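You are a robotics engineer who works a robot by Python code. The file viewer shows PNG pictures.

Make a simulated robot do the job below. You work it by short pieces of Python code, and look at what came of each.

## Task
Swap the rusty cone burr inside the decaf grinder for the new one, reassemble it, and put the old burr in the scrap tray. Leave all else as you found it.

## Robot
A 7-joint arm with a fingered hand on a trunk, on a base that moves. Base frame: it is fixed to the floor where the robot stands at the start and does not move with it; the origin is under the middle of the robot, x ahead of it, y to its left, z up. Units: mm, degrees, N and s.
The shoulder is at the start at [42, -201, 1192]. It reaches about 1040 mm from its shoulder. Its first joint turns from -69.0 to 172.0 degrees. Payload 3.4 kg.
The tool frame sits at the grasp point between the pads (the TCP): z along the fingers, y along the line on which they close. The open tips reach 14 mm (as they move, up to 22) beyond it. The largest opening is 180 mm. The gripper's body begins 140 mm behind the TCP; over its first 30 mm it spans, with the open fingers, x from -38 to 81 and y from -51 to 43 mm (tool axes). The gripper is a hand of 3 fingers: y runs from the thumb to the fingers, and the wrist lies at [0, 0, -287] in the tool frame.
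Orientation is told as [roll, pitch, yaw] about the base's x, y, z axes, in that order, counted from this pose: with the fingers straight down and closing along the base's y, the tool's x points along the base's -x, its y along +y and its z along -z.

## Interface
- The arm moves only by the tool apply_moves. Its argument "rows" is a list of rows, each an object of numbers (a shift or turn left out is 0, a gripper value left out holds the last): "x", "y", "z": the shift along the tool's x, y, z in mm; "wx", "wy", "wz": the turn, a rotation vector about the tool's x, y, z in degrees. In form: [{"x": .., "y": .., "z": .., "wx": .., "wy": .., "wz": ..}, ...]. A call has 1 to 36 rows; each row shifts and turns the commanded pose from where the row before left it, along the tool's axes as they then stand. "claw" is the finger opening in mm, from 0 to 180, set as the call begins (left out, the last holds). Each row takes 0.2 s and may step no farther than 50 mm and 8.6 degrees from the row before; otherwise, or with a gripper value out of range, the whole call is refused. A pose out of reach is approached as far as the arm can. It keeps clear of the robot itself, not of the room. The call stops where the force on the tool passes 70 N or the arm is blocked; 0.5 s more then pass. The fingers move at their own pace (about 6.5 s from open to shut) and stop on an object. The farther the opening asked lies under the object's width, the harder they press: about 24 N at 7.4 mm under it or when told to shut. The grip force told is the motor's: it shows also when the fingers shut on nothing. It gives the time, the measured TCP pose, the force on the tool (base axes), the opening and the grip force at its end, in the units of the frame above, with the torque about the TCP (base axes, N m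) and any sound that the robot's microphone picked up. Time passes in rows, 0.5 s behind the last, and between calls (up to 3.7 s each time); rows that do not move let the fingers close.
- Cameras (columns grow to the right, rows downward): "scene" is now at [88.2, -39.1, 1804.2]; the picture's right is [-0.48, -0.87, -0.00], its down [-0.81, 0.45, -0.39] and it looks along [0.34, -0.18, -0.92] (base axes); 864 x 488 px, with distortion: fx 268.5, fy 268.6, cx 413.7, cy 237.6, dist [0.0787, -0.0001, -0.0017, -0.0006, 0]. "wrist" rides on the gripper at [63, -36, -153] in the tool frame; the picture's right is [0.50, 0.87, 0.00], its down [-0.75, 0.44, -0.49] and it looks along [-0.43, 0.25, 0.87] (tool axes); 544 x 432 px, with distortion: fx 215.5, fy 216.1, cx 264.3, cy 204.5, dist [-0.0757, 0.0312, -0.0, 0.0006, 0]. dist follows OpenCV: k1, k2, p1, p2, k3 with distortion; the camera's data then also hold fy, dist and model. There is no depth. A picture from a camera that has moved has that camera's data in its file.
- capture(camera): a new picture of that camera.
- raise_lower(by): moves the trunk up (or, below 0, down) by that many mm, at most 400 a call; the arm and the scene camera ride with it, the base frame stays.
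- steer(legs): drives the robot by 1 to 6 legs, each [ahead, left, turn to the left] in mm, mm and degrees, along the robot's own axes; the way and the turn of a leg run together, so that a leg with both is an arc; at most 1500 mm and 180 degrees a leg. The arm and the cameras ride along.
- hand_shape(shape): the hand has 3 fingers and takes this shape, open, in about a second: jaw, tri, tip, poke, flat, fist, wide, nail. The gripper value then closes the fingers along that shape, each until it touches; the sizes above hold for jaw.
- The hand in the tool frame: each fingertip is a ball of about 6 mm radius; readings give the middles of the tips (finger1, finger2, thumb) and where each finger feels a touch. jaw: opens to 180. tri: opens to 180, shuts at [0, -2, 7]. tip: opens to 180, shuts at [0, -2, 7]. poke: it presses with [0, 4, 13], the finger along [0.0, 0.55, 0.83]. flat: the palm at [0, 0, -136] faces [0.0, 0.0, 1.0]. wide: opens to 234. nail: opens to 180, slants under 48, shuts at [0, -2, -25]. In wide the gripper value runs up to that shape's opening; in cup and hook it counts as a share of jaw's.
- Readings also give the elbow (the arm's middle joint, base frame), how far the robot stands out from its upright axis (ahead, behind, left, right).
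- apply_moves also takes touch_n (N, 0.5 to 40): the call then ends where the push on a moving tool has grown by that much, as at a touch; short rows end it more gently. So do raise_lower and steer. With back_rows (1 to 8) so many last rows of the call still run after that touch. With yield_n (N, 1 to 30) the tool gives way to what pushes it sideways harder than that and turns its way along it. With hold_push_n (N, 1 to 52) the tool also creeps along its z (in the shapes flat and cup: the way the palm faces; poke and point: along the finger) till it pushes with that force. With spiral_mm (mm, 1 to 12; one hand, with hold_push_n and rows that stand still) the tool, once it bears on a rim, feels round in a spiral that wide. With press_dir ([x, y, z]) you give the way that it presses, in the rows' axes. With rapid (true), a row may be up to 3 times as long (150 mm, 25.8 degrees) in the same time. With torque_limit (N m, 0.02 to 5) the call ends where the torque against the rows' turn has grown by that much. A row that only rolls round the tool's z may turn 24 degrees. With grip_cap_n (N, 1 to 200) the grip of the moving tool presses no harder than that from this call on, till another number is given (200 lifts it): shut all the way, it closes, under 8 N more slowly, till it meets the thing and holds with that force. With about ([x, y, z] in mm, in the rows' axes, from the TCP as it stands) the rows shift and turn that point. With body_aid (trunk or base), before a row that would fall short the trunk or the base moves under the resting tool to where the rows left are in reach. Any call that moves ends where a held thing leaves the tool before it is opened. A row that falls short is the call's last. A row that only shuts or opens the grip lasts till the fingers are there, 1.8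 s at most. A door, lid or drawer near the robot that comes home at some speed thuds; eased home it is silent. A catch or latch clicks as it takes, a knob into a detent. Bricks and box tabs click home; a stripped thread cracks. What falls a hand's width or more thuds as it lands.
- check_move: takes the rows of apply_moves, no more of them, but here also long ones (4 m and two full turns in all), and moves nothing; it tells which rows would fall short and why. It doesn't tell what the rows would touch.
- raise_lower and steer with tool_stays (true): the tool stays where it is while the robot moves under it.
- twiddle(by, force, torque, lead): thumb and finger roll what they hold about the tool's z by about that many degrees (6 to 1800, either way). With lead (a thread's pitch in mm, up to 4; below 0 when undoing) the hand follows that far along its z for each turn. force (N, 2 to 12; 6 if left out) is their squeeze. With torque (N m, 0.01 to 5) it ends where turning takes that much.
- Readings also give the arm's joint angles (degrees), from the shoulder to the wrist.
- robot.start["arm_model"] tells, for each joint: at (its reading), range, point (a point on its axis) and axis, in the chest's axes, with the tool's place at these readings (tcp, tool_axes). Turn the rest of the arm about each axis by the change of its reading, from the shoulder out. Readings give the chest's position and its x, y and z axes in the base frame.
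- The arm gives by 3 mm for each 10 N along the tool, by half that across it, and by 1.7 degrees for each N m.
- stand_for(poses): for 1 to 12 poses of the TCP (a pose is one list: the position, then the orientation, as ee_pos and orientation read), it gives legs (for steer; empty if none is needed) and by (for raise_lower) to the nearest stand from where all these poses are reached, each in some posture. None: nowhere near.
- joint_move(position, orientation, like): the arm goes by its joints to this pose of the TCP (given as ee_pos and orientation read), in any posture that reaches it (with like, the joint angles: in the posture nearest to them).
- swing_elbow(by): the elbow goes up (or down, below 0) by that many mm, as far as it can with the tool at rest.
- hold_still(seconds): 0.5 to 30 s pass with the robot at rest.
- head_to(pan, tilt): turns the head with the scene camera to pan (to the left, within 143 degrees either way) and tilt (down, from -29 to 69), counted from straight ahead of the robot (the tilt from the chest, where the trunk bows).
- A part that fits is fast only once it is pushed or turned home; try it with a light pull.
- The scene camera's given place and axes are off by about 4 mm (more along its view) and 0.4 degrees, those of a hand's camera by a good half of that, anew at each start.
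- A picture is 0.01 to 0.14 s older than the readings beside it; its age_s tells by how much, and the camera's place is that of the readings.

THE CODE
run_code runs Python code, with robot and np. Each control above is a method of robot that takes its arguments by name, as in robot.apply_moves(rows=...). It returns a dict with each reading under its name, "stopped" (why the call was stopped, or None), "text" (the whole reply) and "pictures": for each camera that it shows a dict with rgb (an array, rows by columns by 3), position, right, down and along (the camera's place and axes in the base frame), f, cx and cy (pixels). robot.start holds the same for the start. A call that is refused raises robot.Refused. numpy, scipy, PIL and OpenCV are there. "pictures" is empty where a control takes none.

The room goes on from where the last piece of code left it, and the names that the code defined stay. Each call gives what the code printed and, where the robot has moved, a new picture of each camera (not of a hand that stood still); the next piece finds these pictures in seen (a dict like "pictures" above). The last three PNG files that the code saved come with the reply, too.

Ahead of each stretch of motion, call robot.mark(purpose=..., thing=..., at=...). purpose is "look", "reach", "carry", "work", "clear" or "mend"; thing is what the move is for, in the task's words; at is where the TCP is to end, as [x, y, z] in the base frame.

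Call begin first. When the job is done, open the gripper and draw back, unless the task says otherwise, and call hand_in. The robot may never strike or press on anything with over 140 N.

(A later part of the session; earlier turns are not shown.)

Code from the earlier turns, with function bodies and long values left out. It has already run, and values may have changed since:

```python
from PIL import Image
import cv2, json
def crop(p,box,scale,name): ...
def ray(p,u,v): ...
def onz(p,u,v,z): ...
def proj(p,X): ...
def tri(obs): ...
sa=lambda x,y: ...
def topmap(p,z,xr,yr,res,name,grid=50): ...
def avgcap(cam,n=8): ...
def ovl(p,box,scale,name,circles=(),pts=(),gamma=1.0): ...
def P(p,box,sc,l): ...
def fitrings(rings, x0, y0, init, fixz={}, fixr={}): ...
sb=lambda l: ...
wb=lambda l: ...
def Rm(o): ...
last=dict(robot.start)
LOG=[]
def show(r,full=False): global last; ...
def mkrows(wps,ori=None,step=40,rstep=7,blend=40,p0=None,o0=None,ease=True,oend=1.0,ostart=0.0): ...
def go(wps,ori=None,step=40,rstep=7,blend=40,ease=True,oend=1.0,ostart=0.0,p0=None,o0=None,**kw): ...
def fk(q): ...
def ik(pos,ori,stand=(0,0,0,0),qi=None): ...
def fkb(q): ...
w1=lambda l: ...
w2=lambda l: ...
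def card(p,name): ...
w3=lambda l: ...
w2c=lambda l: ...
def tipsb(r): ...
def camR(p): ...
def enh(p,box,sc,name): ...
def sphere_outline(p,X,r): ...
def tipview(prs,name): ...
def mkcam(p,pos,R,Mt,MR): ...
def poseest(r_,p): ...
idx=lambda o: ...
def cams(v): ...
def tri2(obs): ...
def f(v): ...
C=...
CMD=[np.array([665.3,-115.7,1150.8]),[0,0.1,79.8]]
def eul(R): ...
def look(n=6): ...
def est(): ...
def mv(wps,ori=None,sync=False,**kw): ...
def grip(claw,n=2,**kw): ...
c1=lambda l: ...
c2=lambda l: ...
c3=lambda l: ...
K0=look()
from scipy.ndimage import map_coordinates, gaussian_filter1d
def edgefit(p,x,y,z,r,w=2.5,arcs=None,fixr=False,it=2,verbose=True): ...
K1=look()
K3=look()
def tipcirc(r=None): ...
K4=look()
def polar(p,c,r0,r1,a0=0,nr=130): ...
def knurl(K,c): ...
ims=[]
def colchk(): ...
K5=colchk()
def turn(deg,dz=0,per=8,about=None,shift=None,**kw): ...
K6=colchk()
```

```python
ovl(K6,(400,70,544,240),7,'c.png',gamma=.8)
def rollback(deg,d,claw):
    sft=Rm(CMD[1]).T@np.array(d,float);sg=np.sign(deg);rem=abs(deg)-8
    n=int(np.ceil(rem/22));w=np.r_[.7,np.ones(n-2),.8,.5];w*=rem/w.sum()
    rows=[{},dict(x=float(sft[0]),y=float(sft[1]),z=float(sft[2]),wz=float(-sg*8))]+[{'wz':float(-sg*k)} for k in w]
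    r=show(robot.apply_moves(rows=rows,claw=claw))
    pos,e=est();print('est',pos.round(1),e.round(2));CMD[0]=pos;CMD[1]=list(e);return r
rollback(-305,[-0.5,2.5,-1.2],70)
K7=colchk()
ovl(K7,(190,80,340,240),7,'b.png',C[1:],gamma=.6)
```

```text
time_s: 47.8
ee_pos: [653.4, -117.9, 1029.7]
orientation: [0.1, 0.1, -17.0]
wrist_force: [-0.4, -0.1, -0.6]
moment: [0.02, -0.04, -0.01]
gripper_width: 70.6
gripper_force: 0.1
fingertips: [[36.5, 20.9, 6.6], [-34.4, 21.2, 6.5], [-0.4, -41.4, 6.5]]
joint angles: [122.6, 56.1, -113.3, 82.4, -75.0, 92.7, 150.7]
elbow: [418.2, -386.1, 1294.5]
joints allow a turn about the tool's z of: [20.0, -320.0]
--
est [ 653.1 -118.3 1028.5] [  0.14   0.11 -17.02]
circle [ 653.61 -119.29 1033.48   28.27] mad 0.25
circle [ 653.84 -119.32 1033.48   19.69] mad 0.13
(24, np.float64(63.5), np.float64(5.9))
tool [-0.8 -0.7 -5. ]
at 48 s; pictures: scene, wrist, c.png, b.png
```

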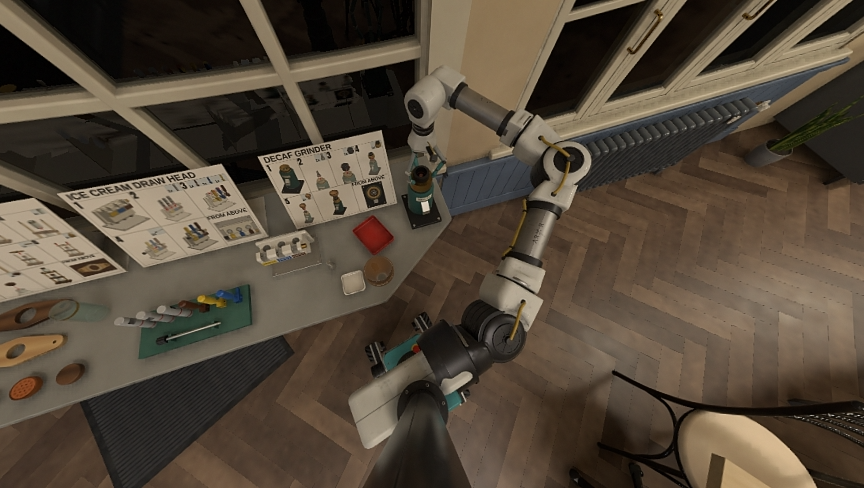

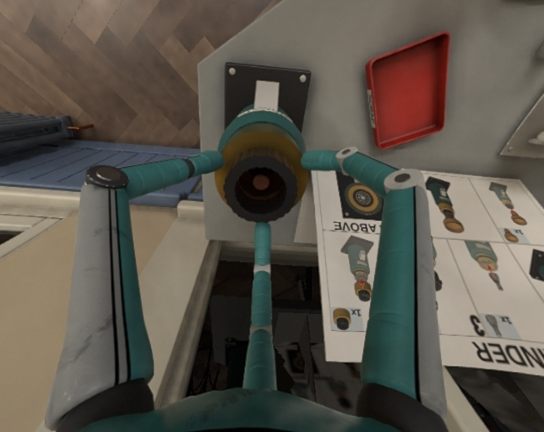

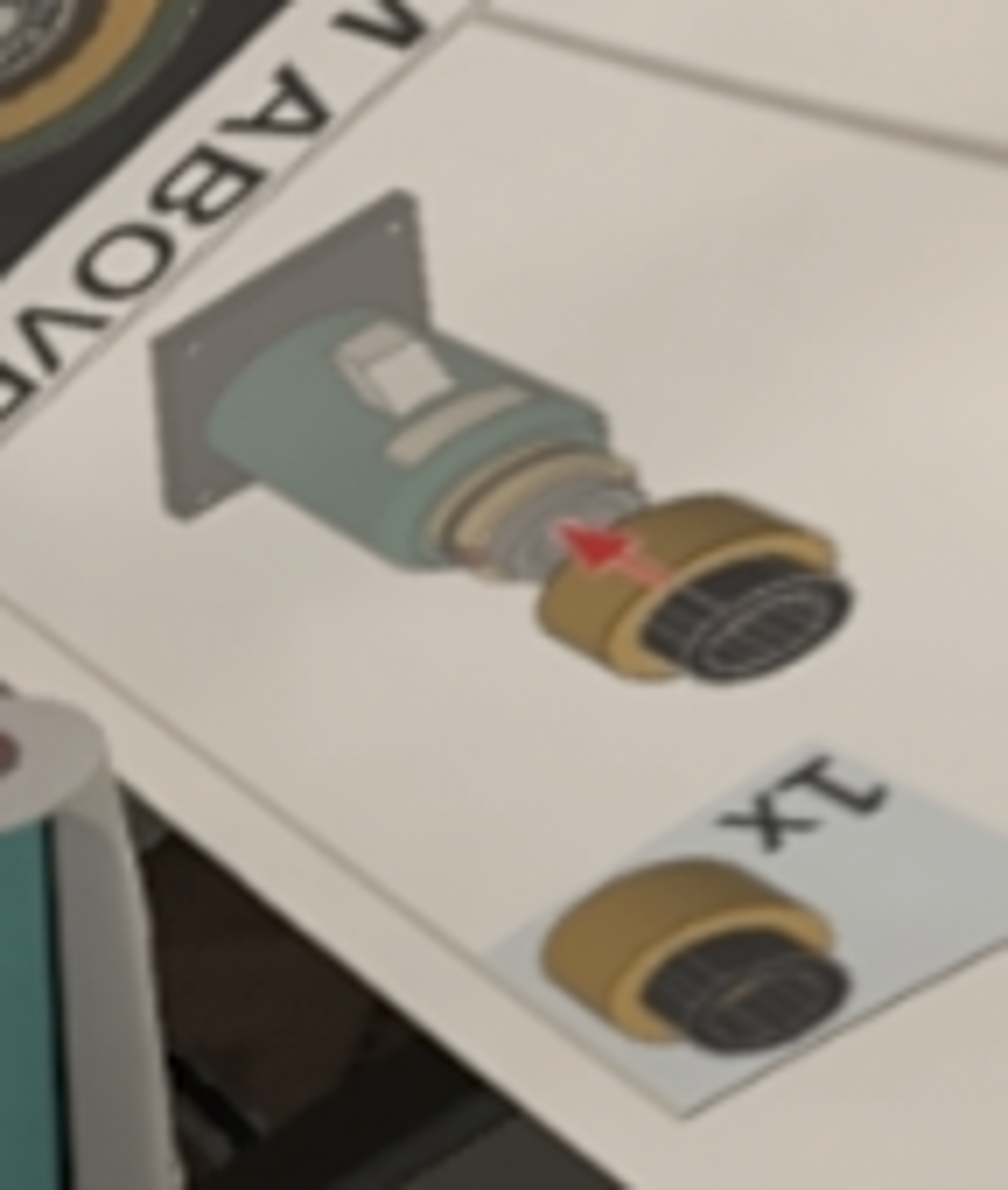

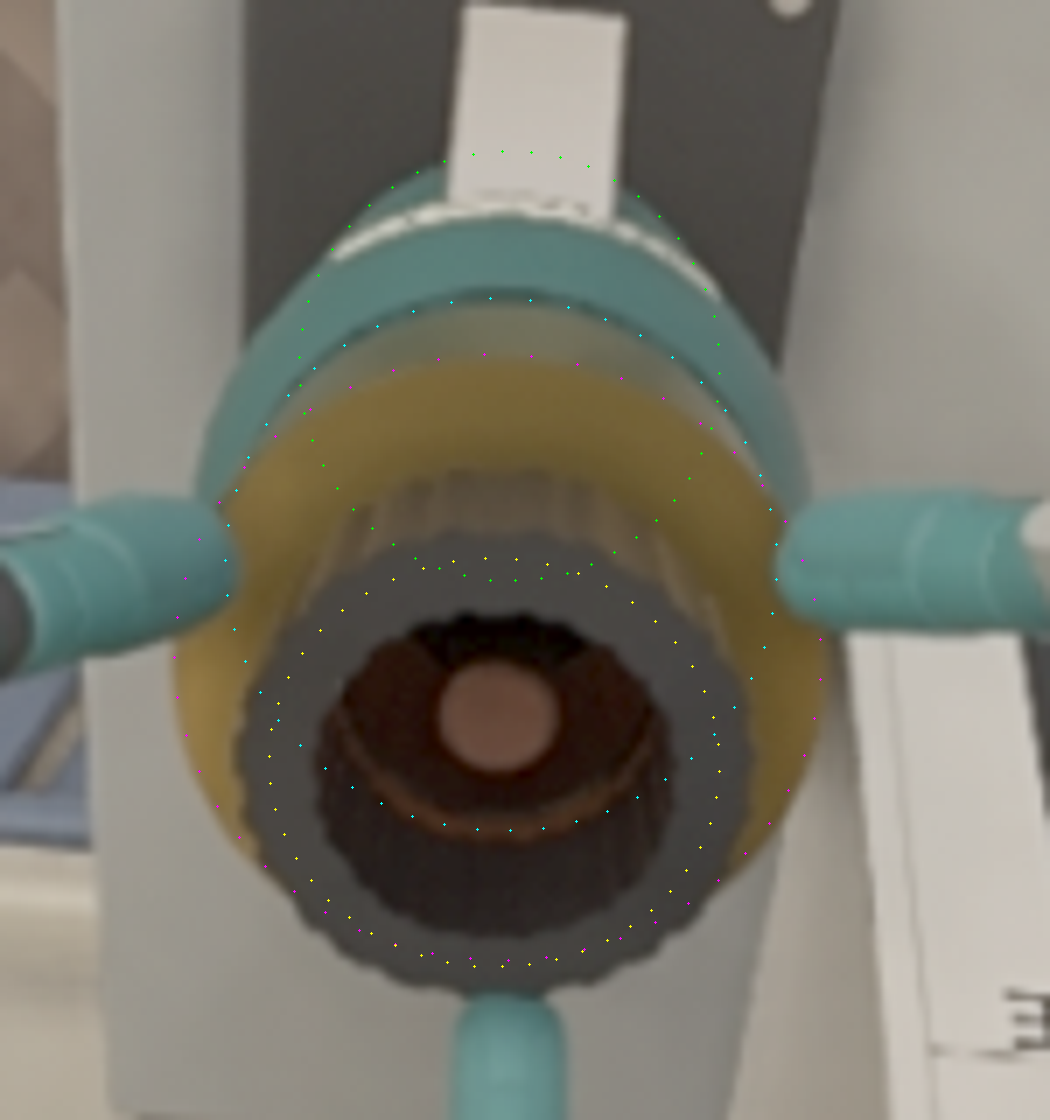

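```python
show(robot.apply_moves(rows=[dict(x=-0.8,y=-0.5,z=1.5),{},{}],claw=45,grip_cap_n=14));print(tipcirc())
turn(150,0,per=12,torque_limit=0.5,hold_push_n=5,press_dir=[0,0,-1])
K8=colchk()
ovl(K8,(190,80,340,240),7,'b.png',C[1:],gamma=.6)
```

```text
time_s: 49.3
ee_pos: [654.9, -119.2, 1027.6]
orientation: [0.0, 0.1, -17.1]
wrist_force: [-0.2, -0.2, 0.6]
mean force: [-0.59, -0.23, -0.08]
moment: [0.02, -0.03, -0.03]
gripper_width: 54.7
gripper_force: 13.4
fingertips: [[27.3, 15.1, 6.4], [-28.0, 15.7, 6.1], [-0.1, -31.4, 5.4]]
touch: [[24.3, 14.0, 5.6], [-24.8, 14.3, 6.2], [0.4, -28.8, 6.7]]
joint angles: [122.4, 56.2, -113.3, 82.4, -75.1, 92.6, 150.7]
elbow: [416.1, -386.5, 1293.5]
joints allow a turn about the tool's z of: [20.0, -320.0]
--
(array([-0.5,  0.2]), 31.6)
time_s: 52.7
ee_pos: [654.1, -118.8, 1029.6]
orientation: [0.1, 0.1, 133.1]
wrist_force: [-1.3, -2.2, -4.4]
moment: [-0.03, 0.07, -0.05]
gripper_width: 54.5
gripper_force: 14.2
fingertips: [[26.7, 16.3, 7.3], [-28.8, 16.4, 6.5], [-0.1, -31.4, 5.4]]
touch: [[24.9, 14.8, 6.4], [-24.0, 14.1, 7.2], [0.4, -27.4, 5.4]]
joint angles: [114.2, 57.2, -100.4, 82.4, -80.7, 97.9, 1.9]
elbow: [424.0, -387.2, 1268.8]
joints allow a turn about the tool's z of: [170.0, -170.0]
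--
est [ 654.1 -119.4 1028.5] [  0.05   0.1  133.07] (array([-1.1,  0.5]), 31.9)
circle [ 653.71 -118.93 1033.46   28.5 ] mad 0.25
circle [ 653.6  -118.91 1033.46   19.73] mad 0.13
(24, np.float64(72.2), np.float64(6.7))
tool [-0.6 -0.  -5. ]
at 53 s; pictures: scene, wrist, b.png
```

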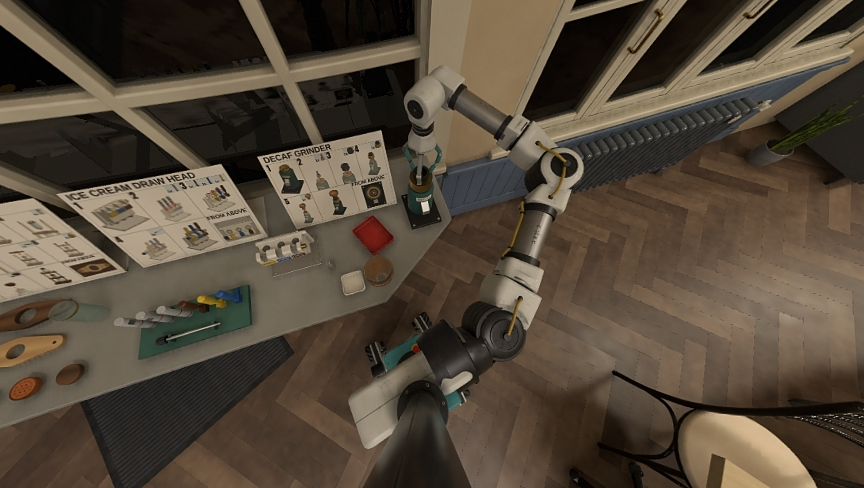

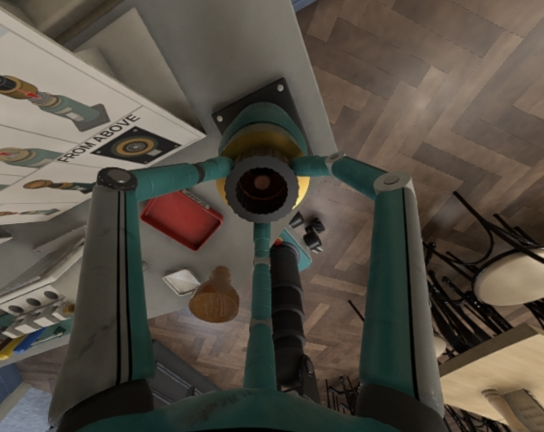

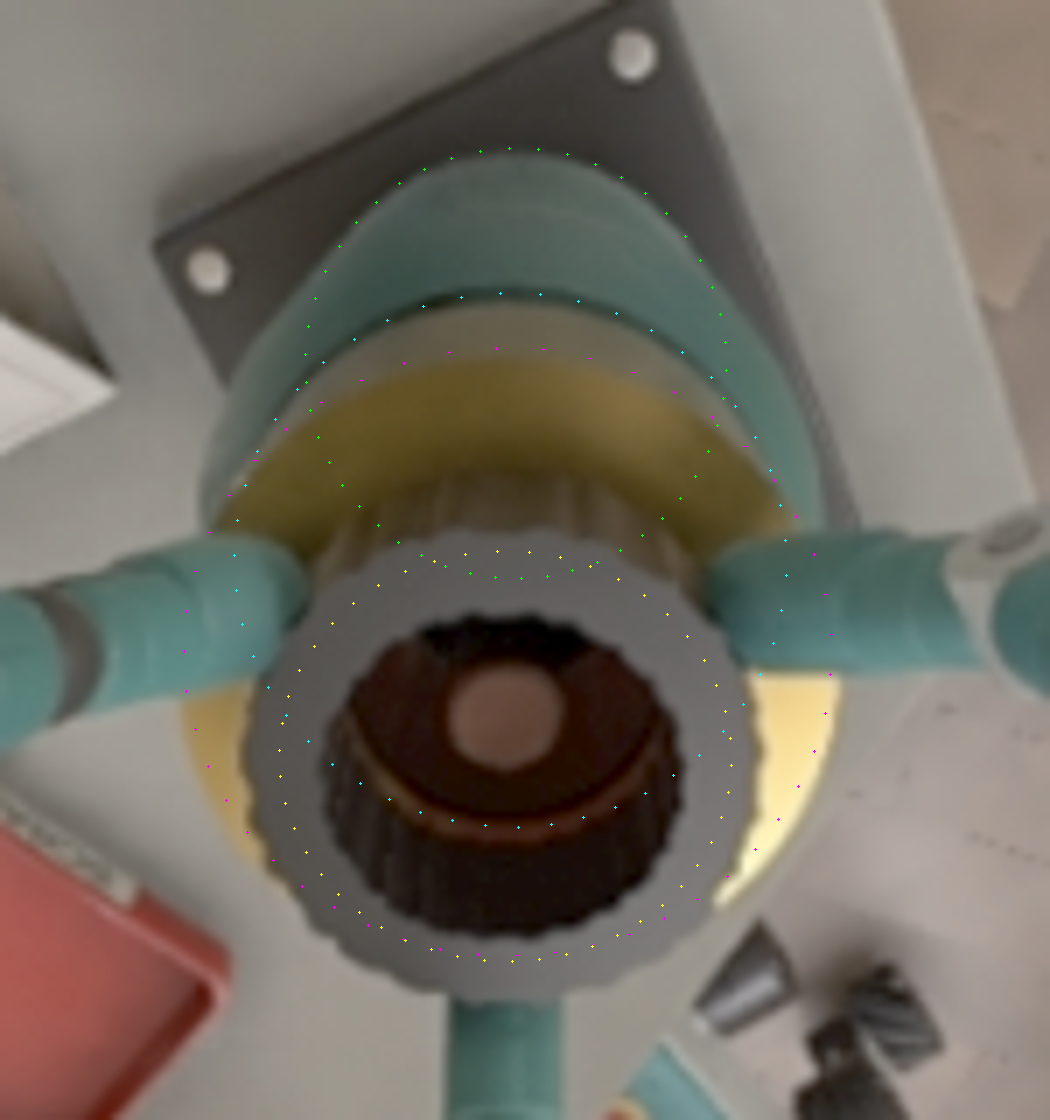

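```python
turn(155,0,per=12,torque_limit=0.5,hold_push_n=5,press_dir=[0,0,-1])
K9=colchk()
ovl(K9,(190,80,340,240),7,'b.png',C[1:],gamma=.6)
```

```text
time_s: 56.1
ee_pos: [654.9, -117.1, 1030.9]
orientation: [0.2, 0.2, -72.0]
wrist_force: [-0.1, -0.1, -4.9]
moment: [0.05, -0.02, -0.05]
gripper_width: 54.1
gripper_force: 14.2
fingertips: [[26.7, 16.3, 7.3], [-27.9, 15.4, 7.2], [-0.1, -31.4, 5.4]]
touch: [[23.8, 13.2, 6.8], [-24.4, 13.4, 6.9], [-0.7, -29.4, 5.6]]
joint angles: [107.5, 57.7, -90.1, 82.3, -84.7, 101.6, -152.7]
elbow: [426.2, -383.6, 1246.8]
joints allow a turn about the tool's z of: [320.0, -10.0]
--
est [ 654.3 -118.1 1029.2] [  0.2    0.2  -71.99] (array([-0.3,  0.1]), 31.5)
circle [ 654.2  -118.86 1034.21   28.47] mad 0.23
circle [ 654.35 -119.02 1034.21   19.82] mad 0.13
(24, np.float64(74.1), np.float64(11.3))
tool [-0.6 -0.3 -5. ]
at 56 s; pictures: scene, wrist, b.png
```

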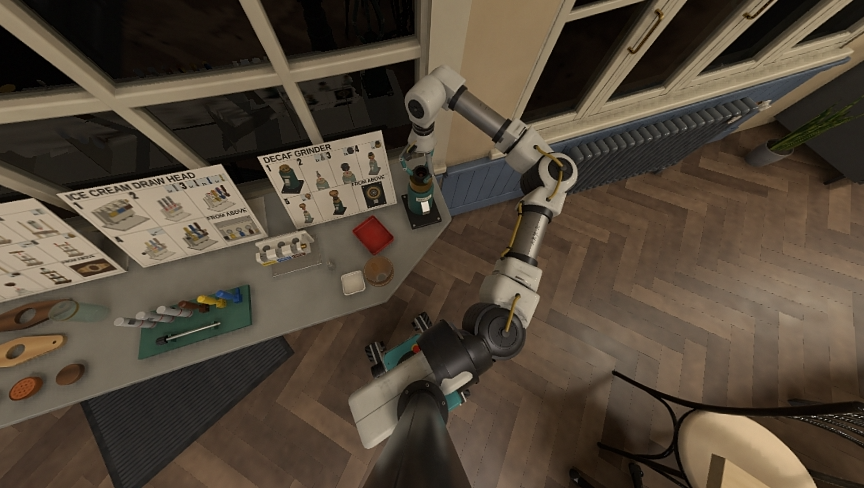

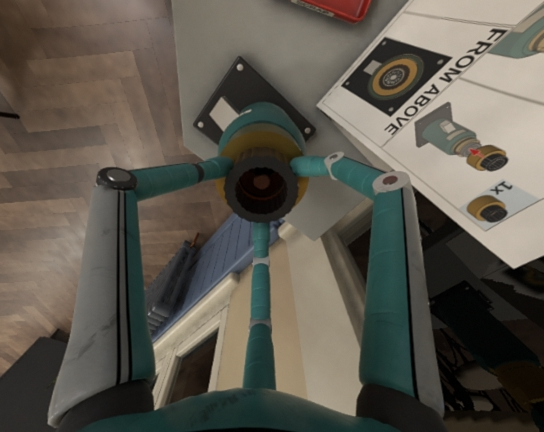

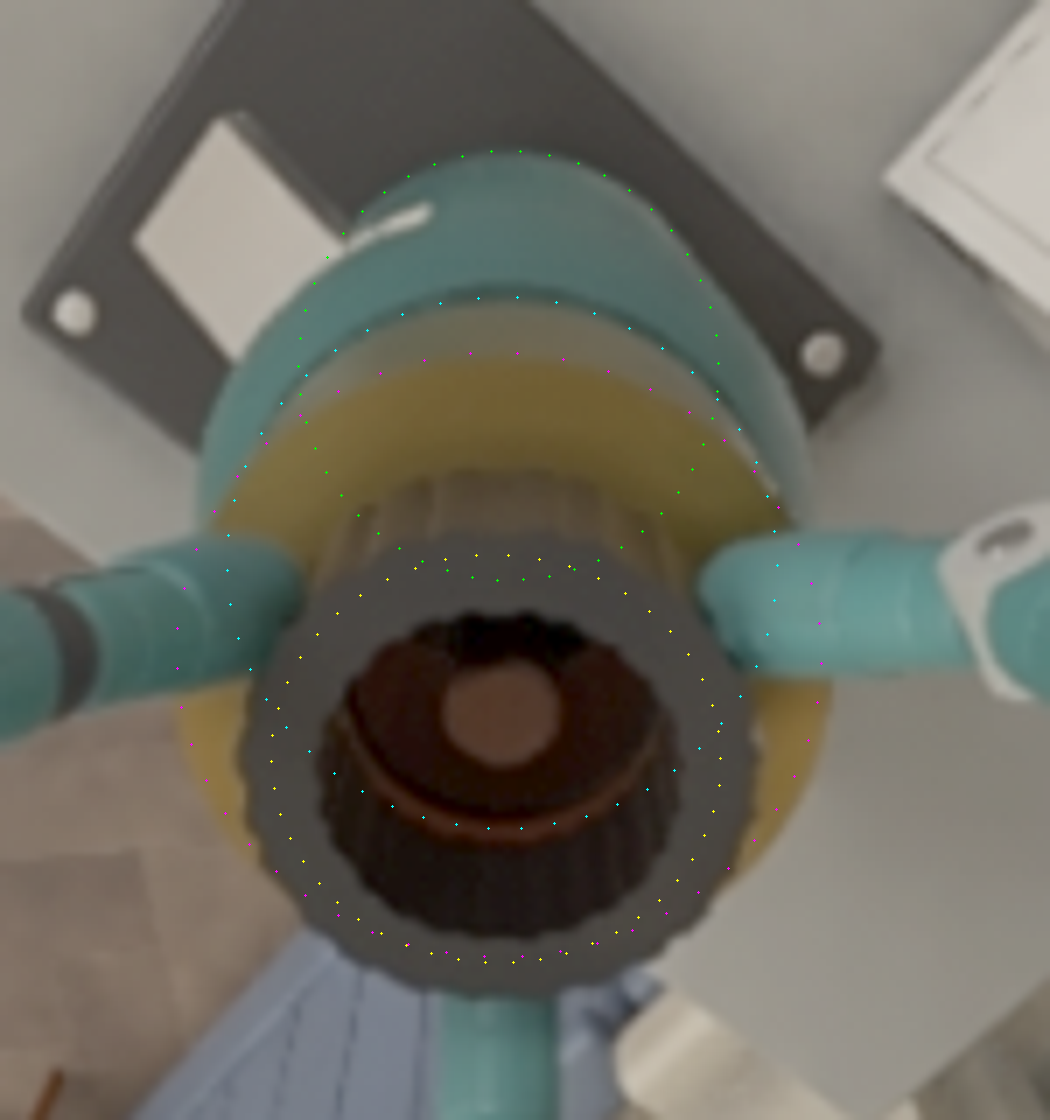

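```python
r=show(robot.apply_moves(rows=[{'z':-2}]*6,touch_n=5));print(est())
```

```text
time_s: 57.2
ee_pos: [655.0, -117.3, 1030.7]
orientation: [0.3, 0.2, -72.1]
wrist_force: [0.0, -1.8, -5.1]
moment: [0.07, -0.04, -0.05]
gripper_width: 54.0
gripper_force: 13.7
fingertips: [[28.5, 14.8, 7.0], [-27.0, 16.4, 6.1], [-0.1, -31.4, 5.4]]
touch: [[24.9, 13.5, 6.6], [-24.4, 14.1, 7.6], [0.5, -29.4, 6.2]]
joint angles: [107.3, 57.7, -90.0, 82.3, -84.8, 101.6, -152.7]
elbow: [424.3, -384.6, 1243.3]
joints allow a turn about the tool's z of: [320.0, -10.0]
stopped in row 3: the force on the tool changed by as much as was asked; the commanded pose now lies on the row's line, as far along as the tool got
--
(array([ 654.51413181, -118.32470746, 1029.01490662]), array([  0.27732128,   0.22678046, -72.08980299]))
at 57 s; pictures: scene, wrist
```

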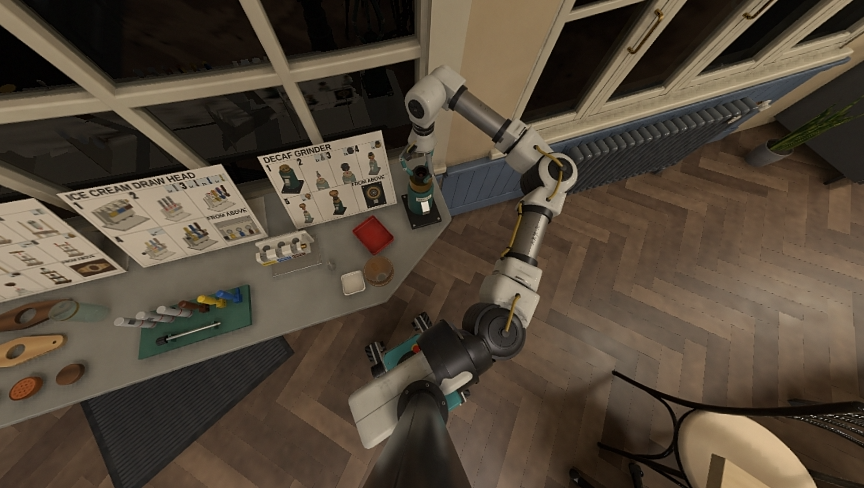

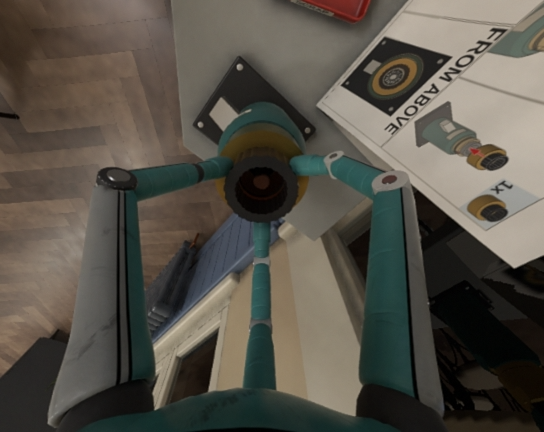

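```python
rollback(-305,[0,-0.5,-2.5],68)
K10=look();a=edgefit(K10,654.2,-118.8,1033.5,28.6);d=K10['pose'][1].T@(np.array(a[:3])-K10['pose'][0]);print(d)
show(robot.apply_moves(rows=[dict(x=float(d[0]),y=float(d[1]),z=float(np.clip(d[2]+4.5,-3,3))),{},{}],claw=45,grip_cap_n=14));print(tipcirc())
turn(120,0,per=12,torque_limit=0.5,hold_push_n=6,press_dir=[0,0,-1])
K11=colchk()
ovl(K11,(190,80,340,240),7,'b.png',C[1:],gamma=.6)
```

```text
time_s: 62.0
ee_pos: [655.4, -118.9, 1028.9]
orientation: [0.0, 0.1, -16.9]
wrist_force: [-0.4, 0.4, -0.2]
moment: [-0.03, 0.02, 0.01]
gripper_width: 67.7
gripper_force: 0.0
fingertips: [[35.0, 19.9, 8.4], [-35.1, 19.8, 7.7], [0.4, -40.9, 6.6]]
joint angles: [107.9, 57.5, -91.7, 81.9, -84.2, 100.9, 152.0]
elbow: [429.7, -382.1, 1250.9]
joints allow a turn about the tool's z of: [20.0, -320.0]
--
est [ 655.1 -119.  1027.3] [  0.03   0.07 -16.91]
circle [ 655.58 -119.3  1033.5    28.61] mad 0.25
[-0.58906972 -0.14451843 -6.23182376]
time_s: 63.2
ee_pos: [654.1, -118.1, 1029.2]
orientation: [0.1, 0.1, -16.8]
wrist_force: [-0.8, -0.7, 0.7]
mean force: [-0.47, -0.42, -0.29]
moment: [0.07, 0.0, -0.03]
gripper_width: 53.4
gripper_force: 13.9
fingertips: [[26.4, 16.2, 6.6], [-26.3, 15.4, 6.5], [-0.2, -32.3, 5.4]]
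touch: [[24.4, 13.9, 6.7], [-23.8, 13.8, 6.5], [-0.4, -28.3, 6.5]]
joint angles: [108.0, 57.4, -91.7, 81.8, -84.2, 101.0, 151.8]
elbow: [428.8, -382.9, 1251.0]
joints allow a turn about the tool's z of: [20.0, -320.0]
--
(array([ 0.3, -1. ]), 31.3)
time_s: 66.1
ee_pos: [654.3, -118.6, 1030.8]
orientation: [0.1, 0.1, 103.1]
wrist_force: [-2.8, 1.8, -5.9]
moment: [0.0, 0.08, -0.05]
gripper_width: 53.0
gripper_force: 14.3
fingertips: [[27.0, 17.0, 7.1], [-26.3, 15.4, 6.5], [0.2, -30.9, 5.8]]
touch: [[23.8, 15.3, 7.0], [-23.8, 15.4, 7.0], [0.1, -28.2, 6.0]]
joint angles: [104.4, 57.3, -85.9, 81.8, -86.6, 103.5, 32.0]
elbow: [432.0, -382.2, 1240.0]
joints allow a turn about the tool's z of: [140.0, -200.0]
--
est [ 654.5 -119.5 1030.1] [  0.07   0.13 103.13] (array([0.8, 0.2]), 31.1)
circle [ 654.13 -119.09 1035.05   28.37] mad 0.25
circle [ 653.93 -119.   1035.05   19.72] mad 0.14
(24, np.float64(69.2), np.float64(11.4))
tool [-0.5  0.2 -5. ]
at 66 s; pictures: scene, wrist, b.png
```

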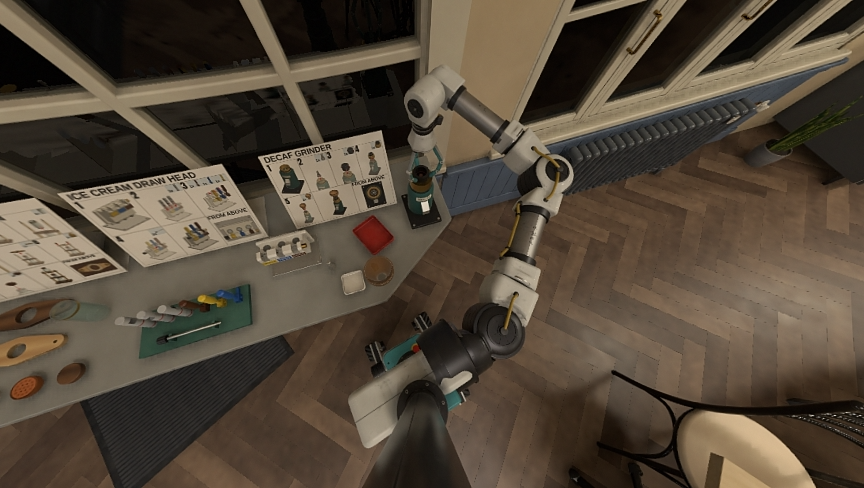

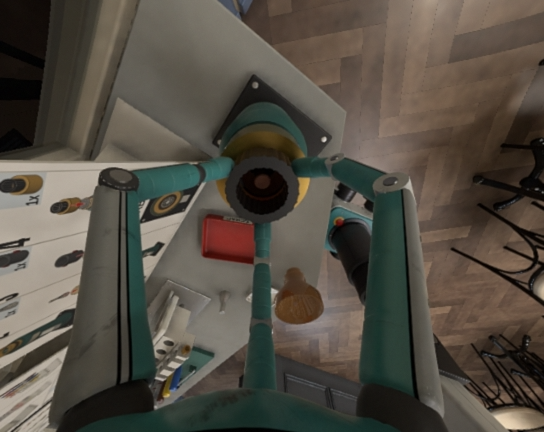

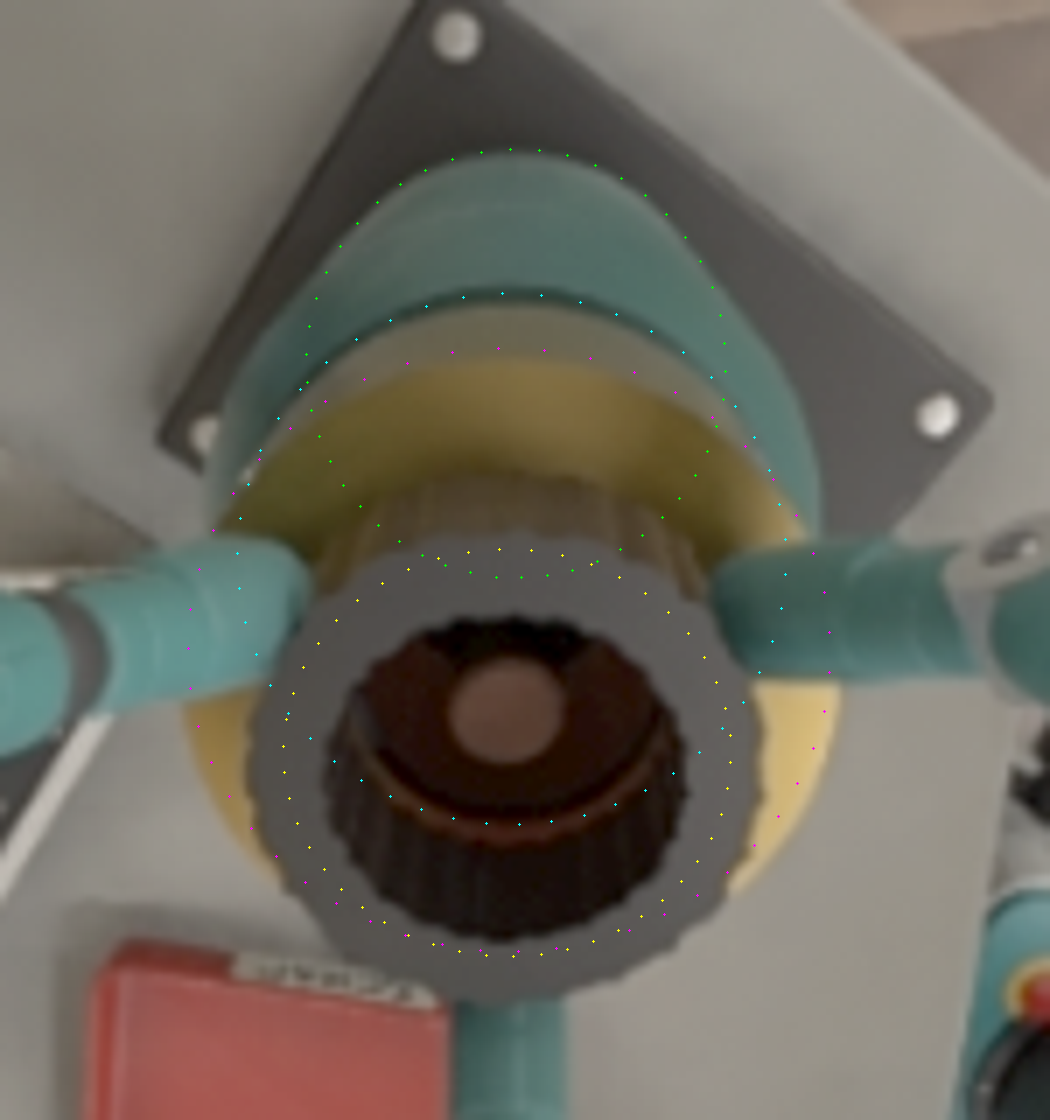

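```python
turn(100,0,per=12,torque_limit=0.5,hold_push_n=6,press_dir=[0,0,-1])
if CMD[0][2]<1034.5 and not last['stopped']:
    turn(85,0,per=12,torque_limit=0.5,hold_push_n=6,press_dir=[0,0,-1])
K12=colchk()
ovl(K12,(190,80,340,240),7,'b.png',C[1:],gamma=.6)
```

```text
time_s: 68.7
ee_pos: [654.2, -118.9, 1031.1]
orientation: [0.1, 0.0, -156.7]
wrist_force: [-2.8, -0.2, -3.1]
moment: [-0.02, -0.03, -0.06]
gripper_width: 53.5
gripper_force: 14.4
fingertips: [[25.9, 15.5, 7.2], [-26.3, 15.4, 6.5], [0.5, -31.6, 5.4]]
touch: [[24.4, 14.0, 6.5], [-23.7, 13.7, 6.2], [-0.1, -29.9, 6.2]]
joint angles: [101.9, 57.1, -82.1, 81.7, -88.2, 105.1, -68.0]
elbow: [432.4, -383.2, 1230.1]
joints allow a turn about the tool's z of: [240.0, -100.0]
--
est [ 654.4 -119.6 1030. ] [   0.11   -0.13 -156.69] (array([-0.2, -0.8]), 30.8)
time_s: 71.0
ee_pos: [655.8, -118.8, 1031.3]
orientation: [-0.1, 0.2, -72.2]
wrist_force: [0.3, -1.4, -6.8]
moment: [0.01, -0.06, -0.07]
gripper_width: 53.5
gripper_force: 14.2
fingertips: [[27.0, 15.8, 7.4], [-26.3, 15.4, 6.5], [0.5, -31.6, 5.4]]
touch: [[24.0, 13.8, 7.2], [-23.6, 14.1, 6.8], [-0.2, -29.0, 5.9]]
joint angles: [100.2, 57.0, -79.3, 81.7, -89.1, 106.0, -152.5]
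elbow: [433.4, -378.2, 1226.2]
joints allow a turn about the tool's z of: [320.0, -10.0]
--
est [ 655.5 -119.  1030.8] [ -0.05   0.21 -72.2 ] (array([ 0.5, -0.5]), 31.1)
circle [ 654.87 -119.19 1035.77   28.41] mad 0.27
circle [ 655.06 -119.38 1035.77   19.75] mad 0.15
(24, np.float64(65.9), np.float64(1.7))
tool [ 0.1 -0.7 -5. ]
at 71 s; pictures: scene, wrist, b.png
```

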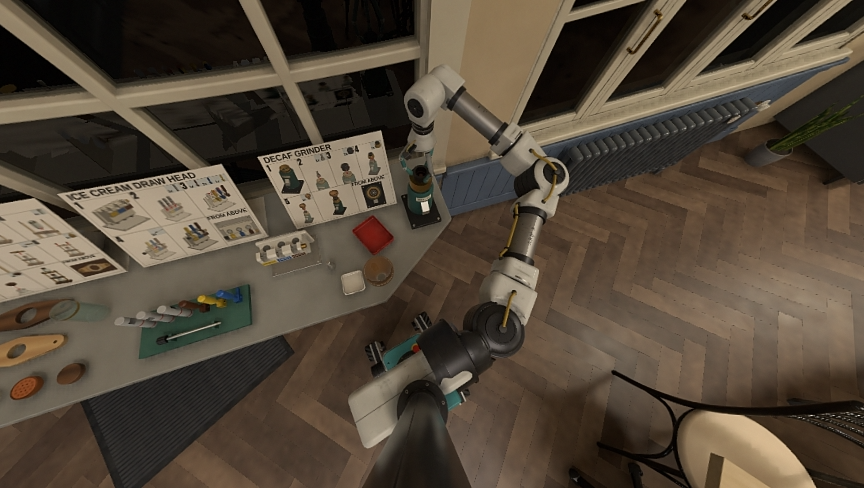

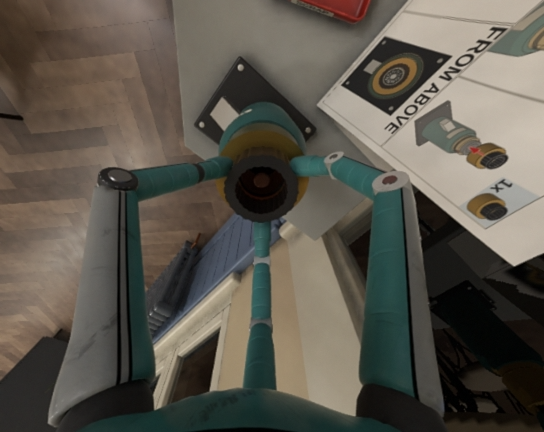

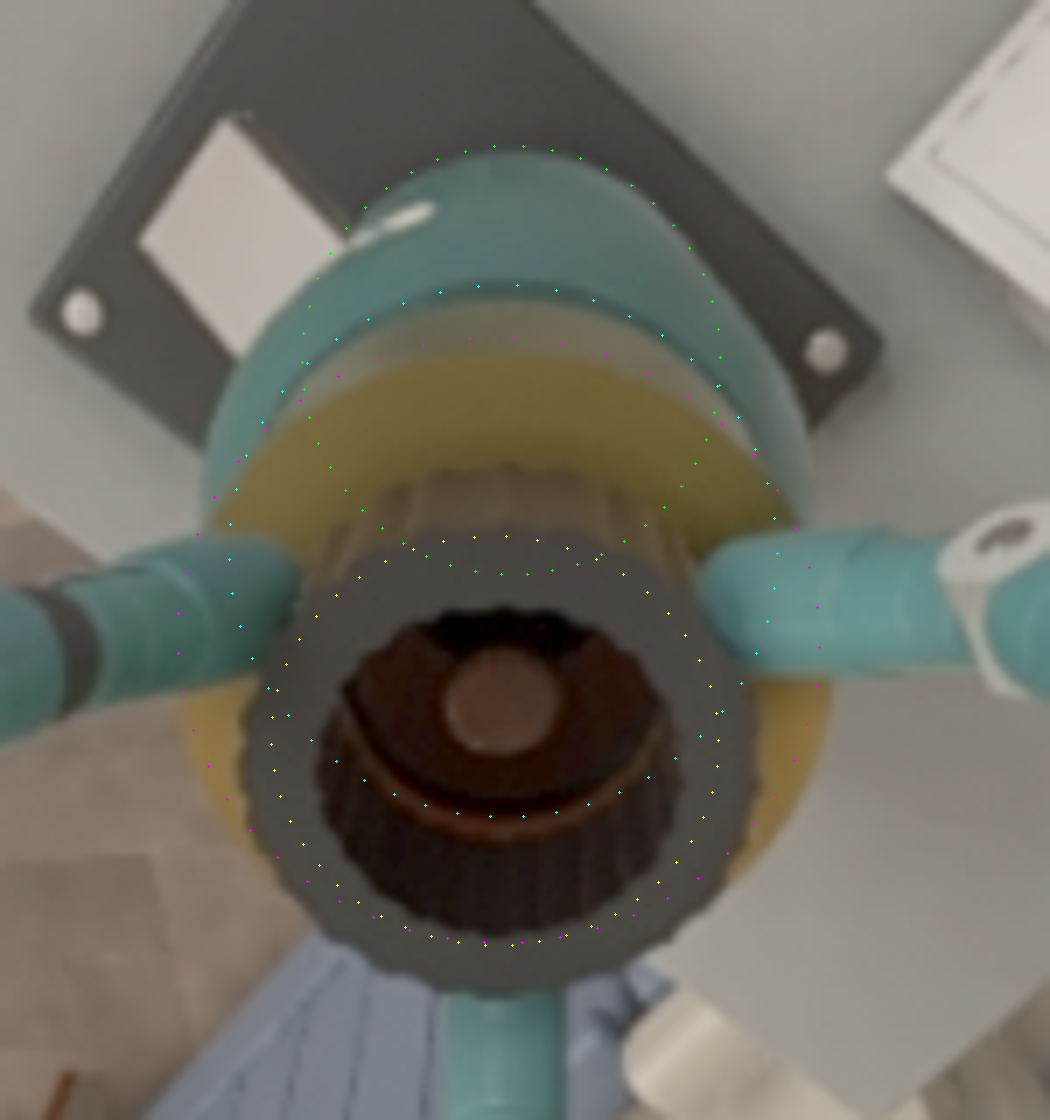

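```python
rollback(-305,[-0.7,0,-1.8],68)
K13=look();a=edgefit(K13,654.2,-118.8,1035.5,28.6);d=K13['pose'][1].T@(np.array(a[:3])-K13['pose'][0]);print(d)
show(robot.apply_moves(rows=[dict(x=float(d[0]),y=float(d[1]),z=float(np.clip(d[2]+5,-3,3))),{},{}],claw=45,grip_cap_n=14));print(tipcirc())
for k in range(3):
    turn(100,0,per=12,torque_limit=0.5,hold_push_n=6,press_dir=[0,0,-1])
    if CMD[0][2]>1035.5 or last['stopped']: break
K14=colchk()
ovl(K14,(190,80,340,240),7,'b.png',C[1:],gamma=.6)
```

```text
time_s: 75.7
ee_pos: [654.3, -117.7, 1032.3]
orientation: [0.2, -0.1, -17.1]
wrist_force: [-0.4, -0.2, 0.1]
moment: [-0.01, 0.01, -0.02]
gripper_width: 68.3
gripper_force: 0.0
fingertips: [[33.9, 20.0, 6.9], [-33.6, 21.1, 7.2], [0.3, -40.2, 6.9]]
joint angles: [99.8, 57.1, -78.8, 82.1, -89.5, 106.0, 152.5]
elbow: [432.6, -380.2, 1226.9]
joints allow a turn about the tool's z of: [20.0, -320.0]
--
est [ 653.7 -118.7 1031.4] [  0.17  -0.08 -17.11]
circle [ 654.55 -118.84 1035.5    28.67] mad 0.24
[-0.81214424  0.15610157 -4.04851765]
time_s: 76.7
ee_pos: [655.7, -118.5, 1031.0]
orientation: [0.2, 0.0, -17.0]
wrist_force: [-1.5, 0.8, -0.2]
mean force: [-0.82, 0.01, -0.14]
moment: [0.03, 0.04, 0.03]
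gripper_width: 53.8
gripper_force: 14.1
fingertips: [[27.3, 14.9, 6.6], [-27.2, 16.2, 6.1], [-0.1, -30.4, 6.3]]
touch: [[24.9, 14.5, 7.1], [-23.5, 13.1, 6.4], [0.4, -27.9, 5.8]]
joint angles: [99.7, 57.1, -78.9, 81.7, -89.5, 105.9, 152.1]
elbow: [433.1, -381.7, 1223.1]
joints allow a turn about the tool's z of: [20.0, -320.0]
--
(array([-0.3,  0.7]), 31.1)
time_s: 79.2
ee_pos: [655.5, -118.2, 1032.8]
orientation: [0.0, -0.2, 82.8]
wrist_force: [-0.7, 1.3, -6.3]
moment: [0.04, 0.06, -0.05]
gripper_width: 53.4
gripper_force: 14.9
fingertips: [[26.9, 16.9, 7.0], [-27.6, 16.0, 7.7], [-0.1, -30.4, 6.3]]
touch: [[23.7, 14.4, 6.9], [-25.2, 14.0, 6.5], [0.2, -27.1, 5.0]]
joint angles: [98.3, 57.0, -76.4, 81.9, -90.3, 107.0, 52.5]
elbow: [433.6, -378.8, 1218.9]
joints allow a turn about the tool's z of: [120.0, -220.0]
--
est [ 654.9 -118.6 1031.5] [-0.   -0.26 82.79] (array([-0.1,  1. ]), 31.4)
time_s: 81.8
ee_pos: [654.5, -118.5, 1032.2]
orientation: [0.0, -0.1, -176.9]
wrist_force: [-3.8, 1.1, -7.0]
moment: [-0.04, 0.03, -0.05]
gripper_width: 53.9
gripper_force: 14.5
fingertips: [[28.2, 16.0, 6.7], [-27.6, 16.8, 7.1], [-0.6, -32.1, 5.9]]
touch: [[25.0, 13.4, 6.9], [-24.2, 14.0, 6.5], [-0.2, -28.0, 6.1]]
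joint angles: [97.2, 56.6, -74.8, 81.8, -91.2, 108.0, -47.6]
elbow: [433.2, -377.5, 1217.3]
joints allow a turn about the tool's z of: [220.0, -120.0]
--
est [ 653.8 -118.8 1031.1] [   0.02   -0.13 -176.93] (array([0.1, 0.2]), 32.3)
time_s: 84.3
ee_pos: [655.2, -118.6, 1036.0]
orientation: [-0.1, -0.1, -77.1]
wrist_force: [-0.6, -1.2, -1.7]
moment: [-0.02, -0.03, 0.03]
gripper_width: 54.4
gripper_force: 13.7
fingertips: [[28.2, 16.0, 6.7], [-25.6, 15.8, 5.9], [-0.6, -32.1, 5.9]]
touch: [[24.7, 13.2, 6.7], [-23.1, 14.2, 6.0], [0.0, -28.0, 6.3]]
joint angles: [96.7, 56.3, -73.4, 81.3, -91.8, 108.8, -147.9]
elbow: [435.3, -376.2, 1212.4]
joints allow a turn about the tool's z of: [320.0, -20.0]
--
est [ 655.  -119.3 1035.6] [ -0.09  -0.05 -77.07] (array([ 1.4, -0.6]), 31.6)
circle [ 655.1  -118.57 1040.6    28.69] mad 0.27
circle [ 655.37 -118.9  1040.6    19.91] mad 0.22
(24, np.float64(63.6), np.float64(2.2))
tool [ 0.7  0.3 -5. ]
at 84 s; pictures: scene, wrist, b.png
```

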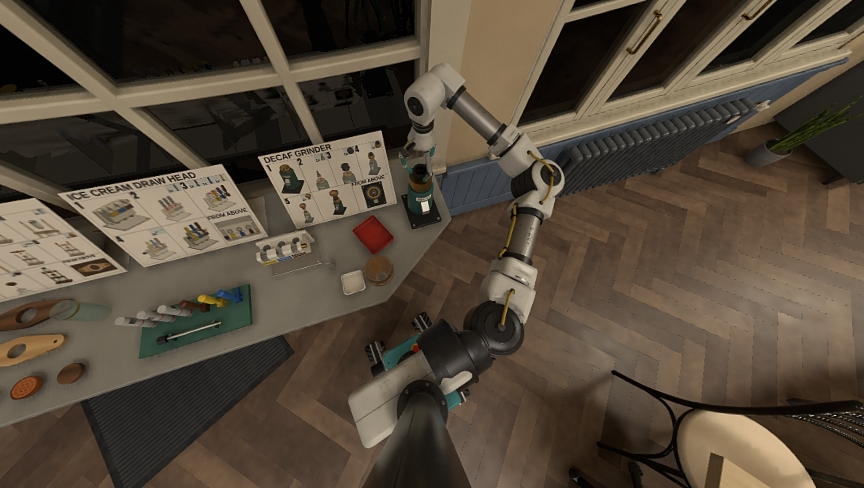

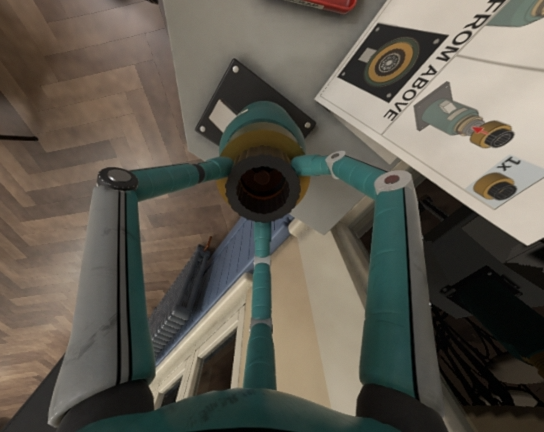

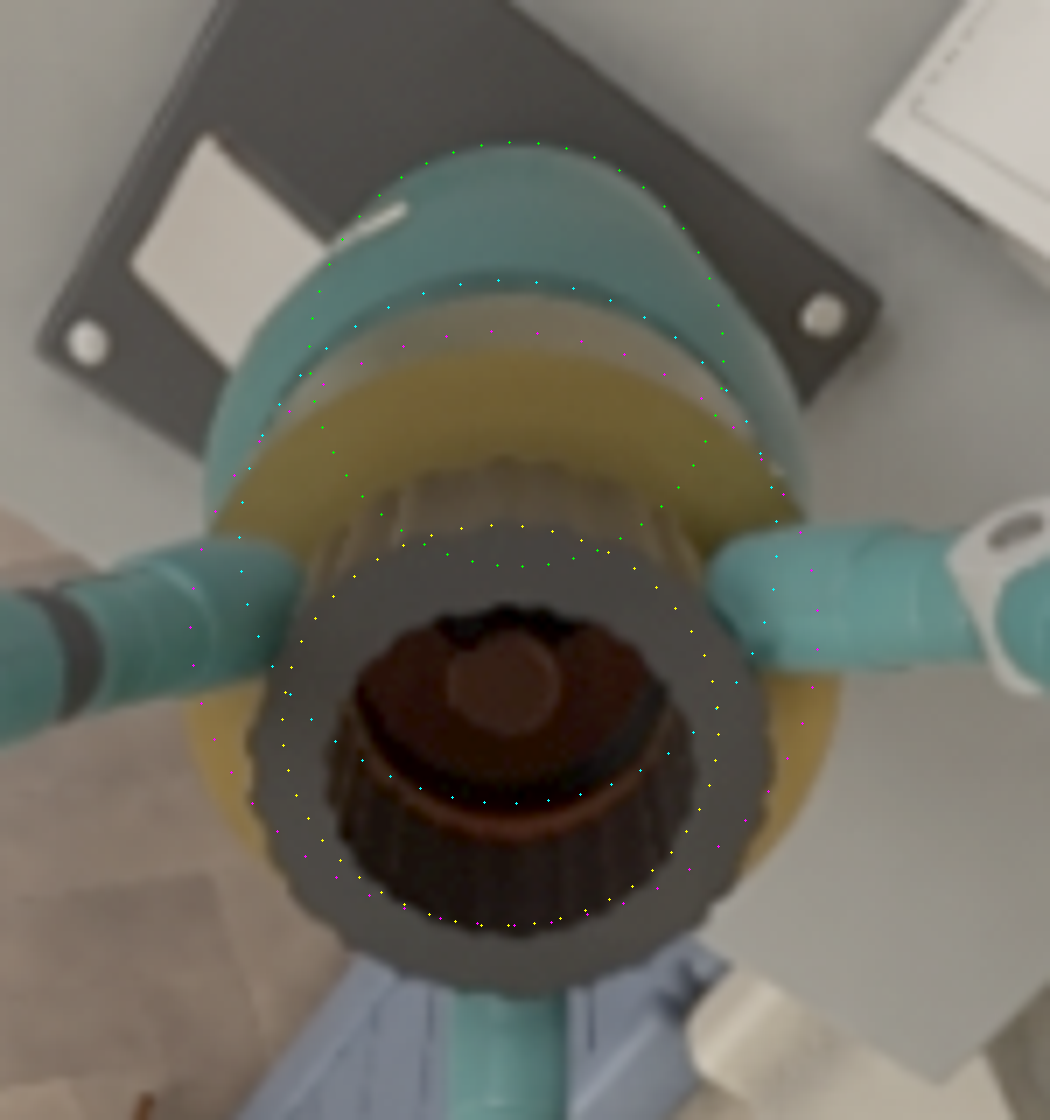

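```python
CMD[0]=np.array([654.9,-119.0,1036]);CMD[1]=[0,-0.05,-77.07]
PK=np.array([482.,-42])
robot.mark(purpose='carry',thing='collar of the grinder',at=[*PK,858])
t=robot.check_move(rows=mkrows([[654.9,-119,1092]],CMD[1],p0=CMD[0],o0=CMD[1],step=5))['text'];print(t)
if t.startswith('every'):
    mv([[654.9,-119,1092]],step=5,touch_n=6)
    K15=look();S8=avgcap('scene')
    ovl(K15,(190,80,340,240),7,'b.png',C[1:],gamma=.6)
    ovl(S8,(385,110,475,235),9,'c.png',gamma=.7)
```

```text
every row is in reach
fingertips at the last pose, as now bent (base frame): [[665.0, -88.0, 1085.0], [677.0, -140.0, 1086.0], [624.0, -126.0, 1086.0]]
time_s: 87.7
ee_pos: [655.7, -119.3, 1092.3]
orientation: [0.0, -0.1, -77.2]
wrist_force: [0.2, -0.3, -1.7]
moment: [-0.04, 0.0, 0.01]
gripper_width: 54.4
gripper_force: 13.6
fingertips: [[28.2, 16.0, 6.7], [-26.9, 16.1, 6.2], [-0.6, -32.1, 5.9]]
touch: [[25.0, 14.9, 6.9], [-23.8, 14.0, 5.7], [-0.3, -28.0, 6.1]]
joint angles: [110.3, 54.9, -85.6, 77.6, -84.8, 109.2, -148.8]
elbow: [430.5, -369.7, 1266.4]
joints allow a turn about the tool's z of: [320.0, -20.0]
--
est [ 655.2 -119.5 1091.7] [ -0.05  -0.07 -77.18] est-cmd [ 0.3 -0.5 -0.3] stopped None
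at 88 s; pictures: scene, wrist, b.png, c.png
```

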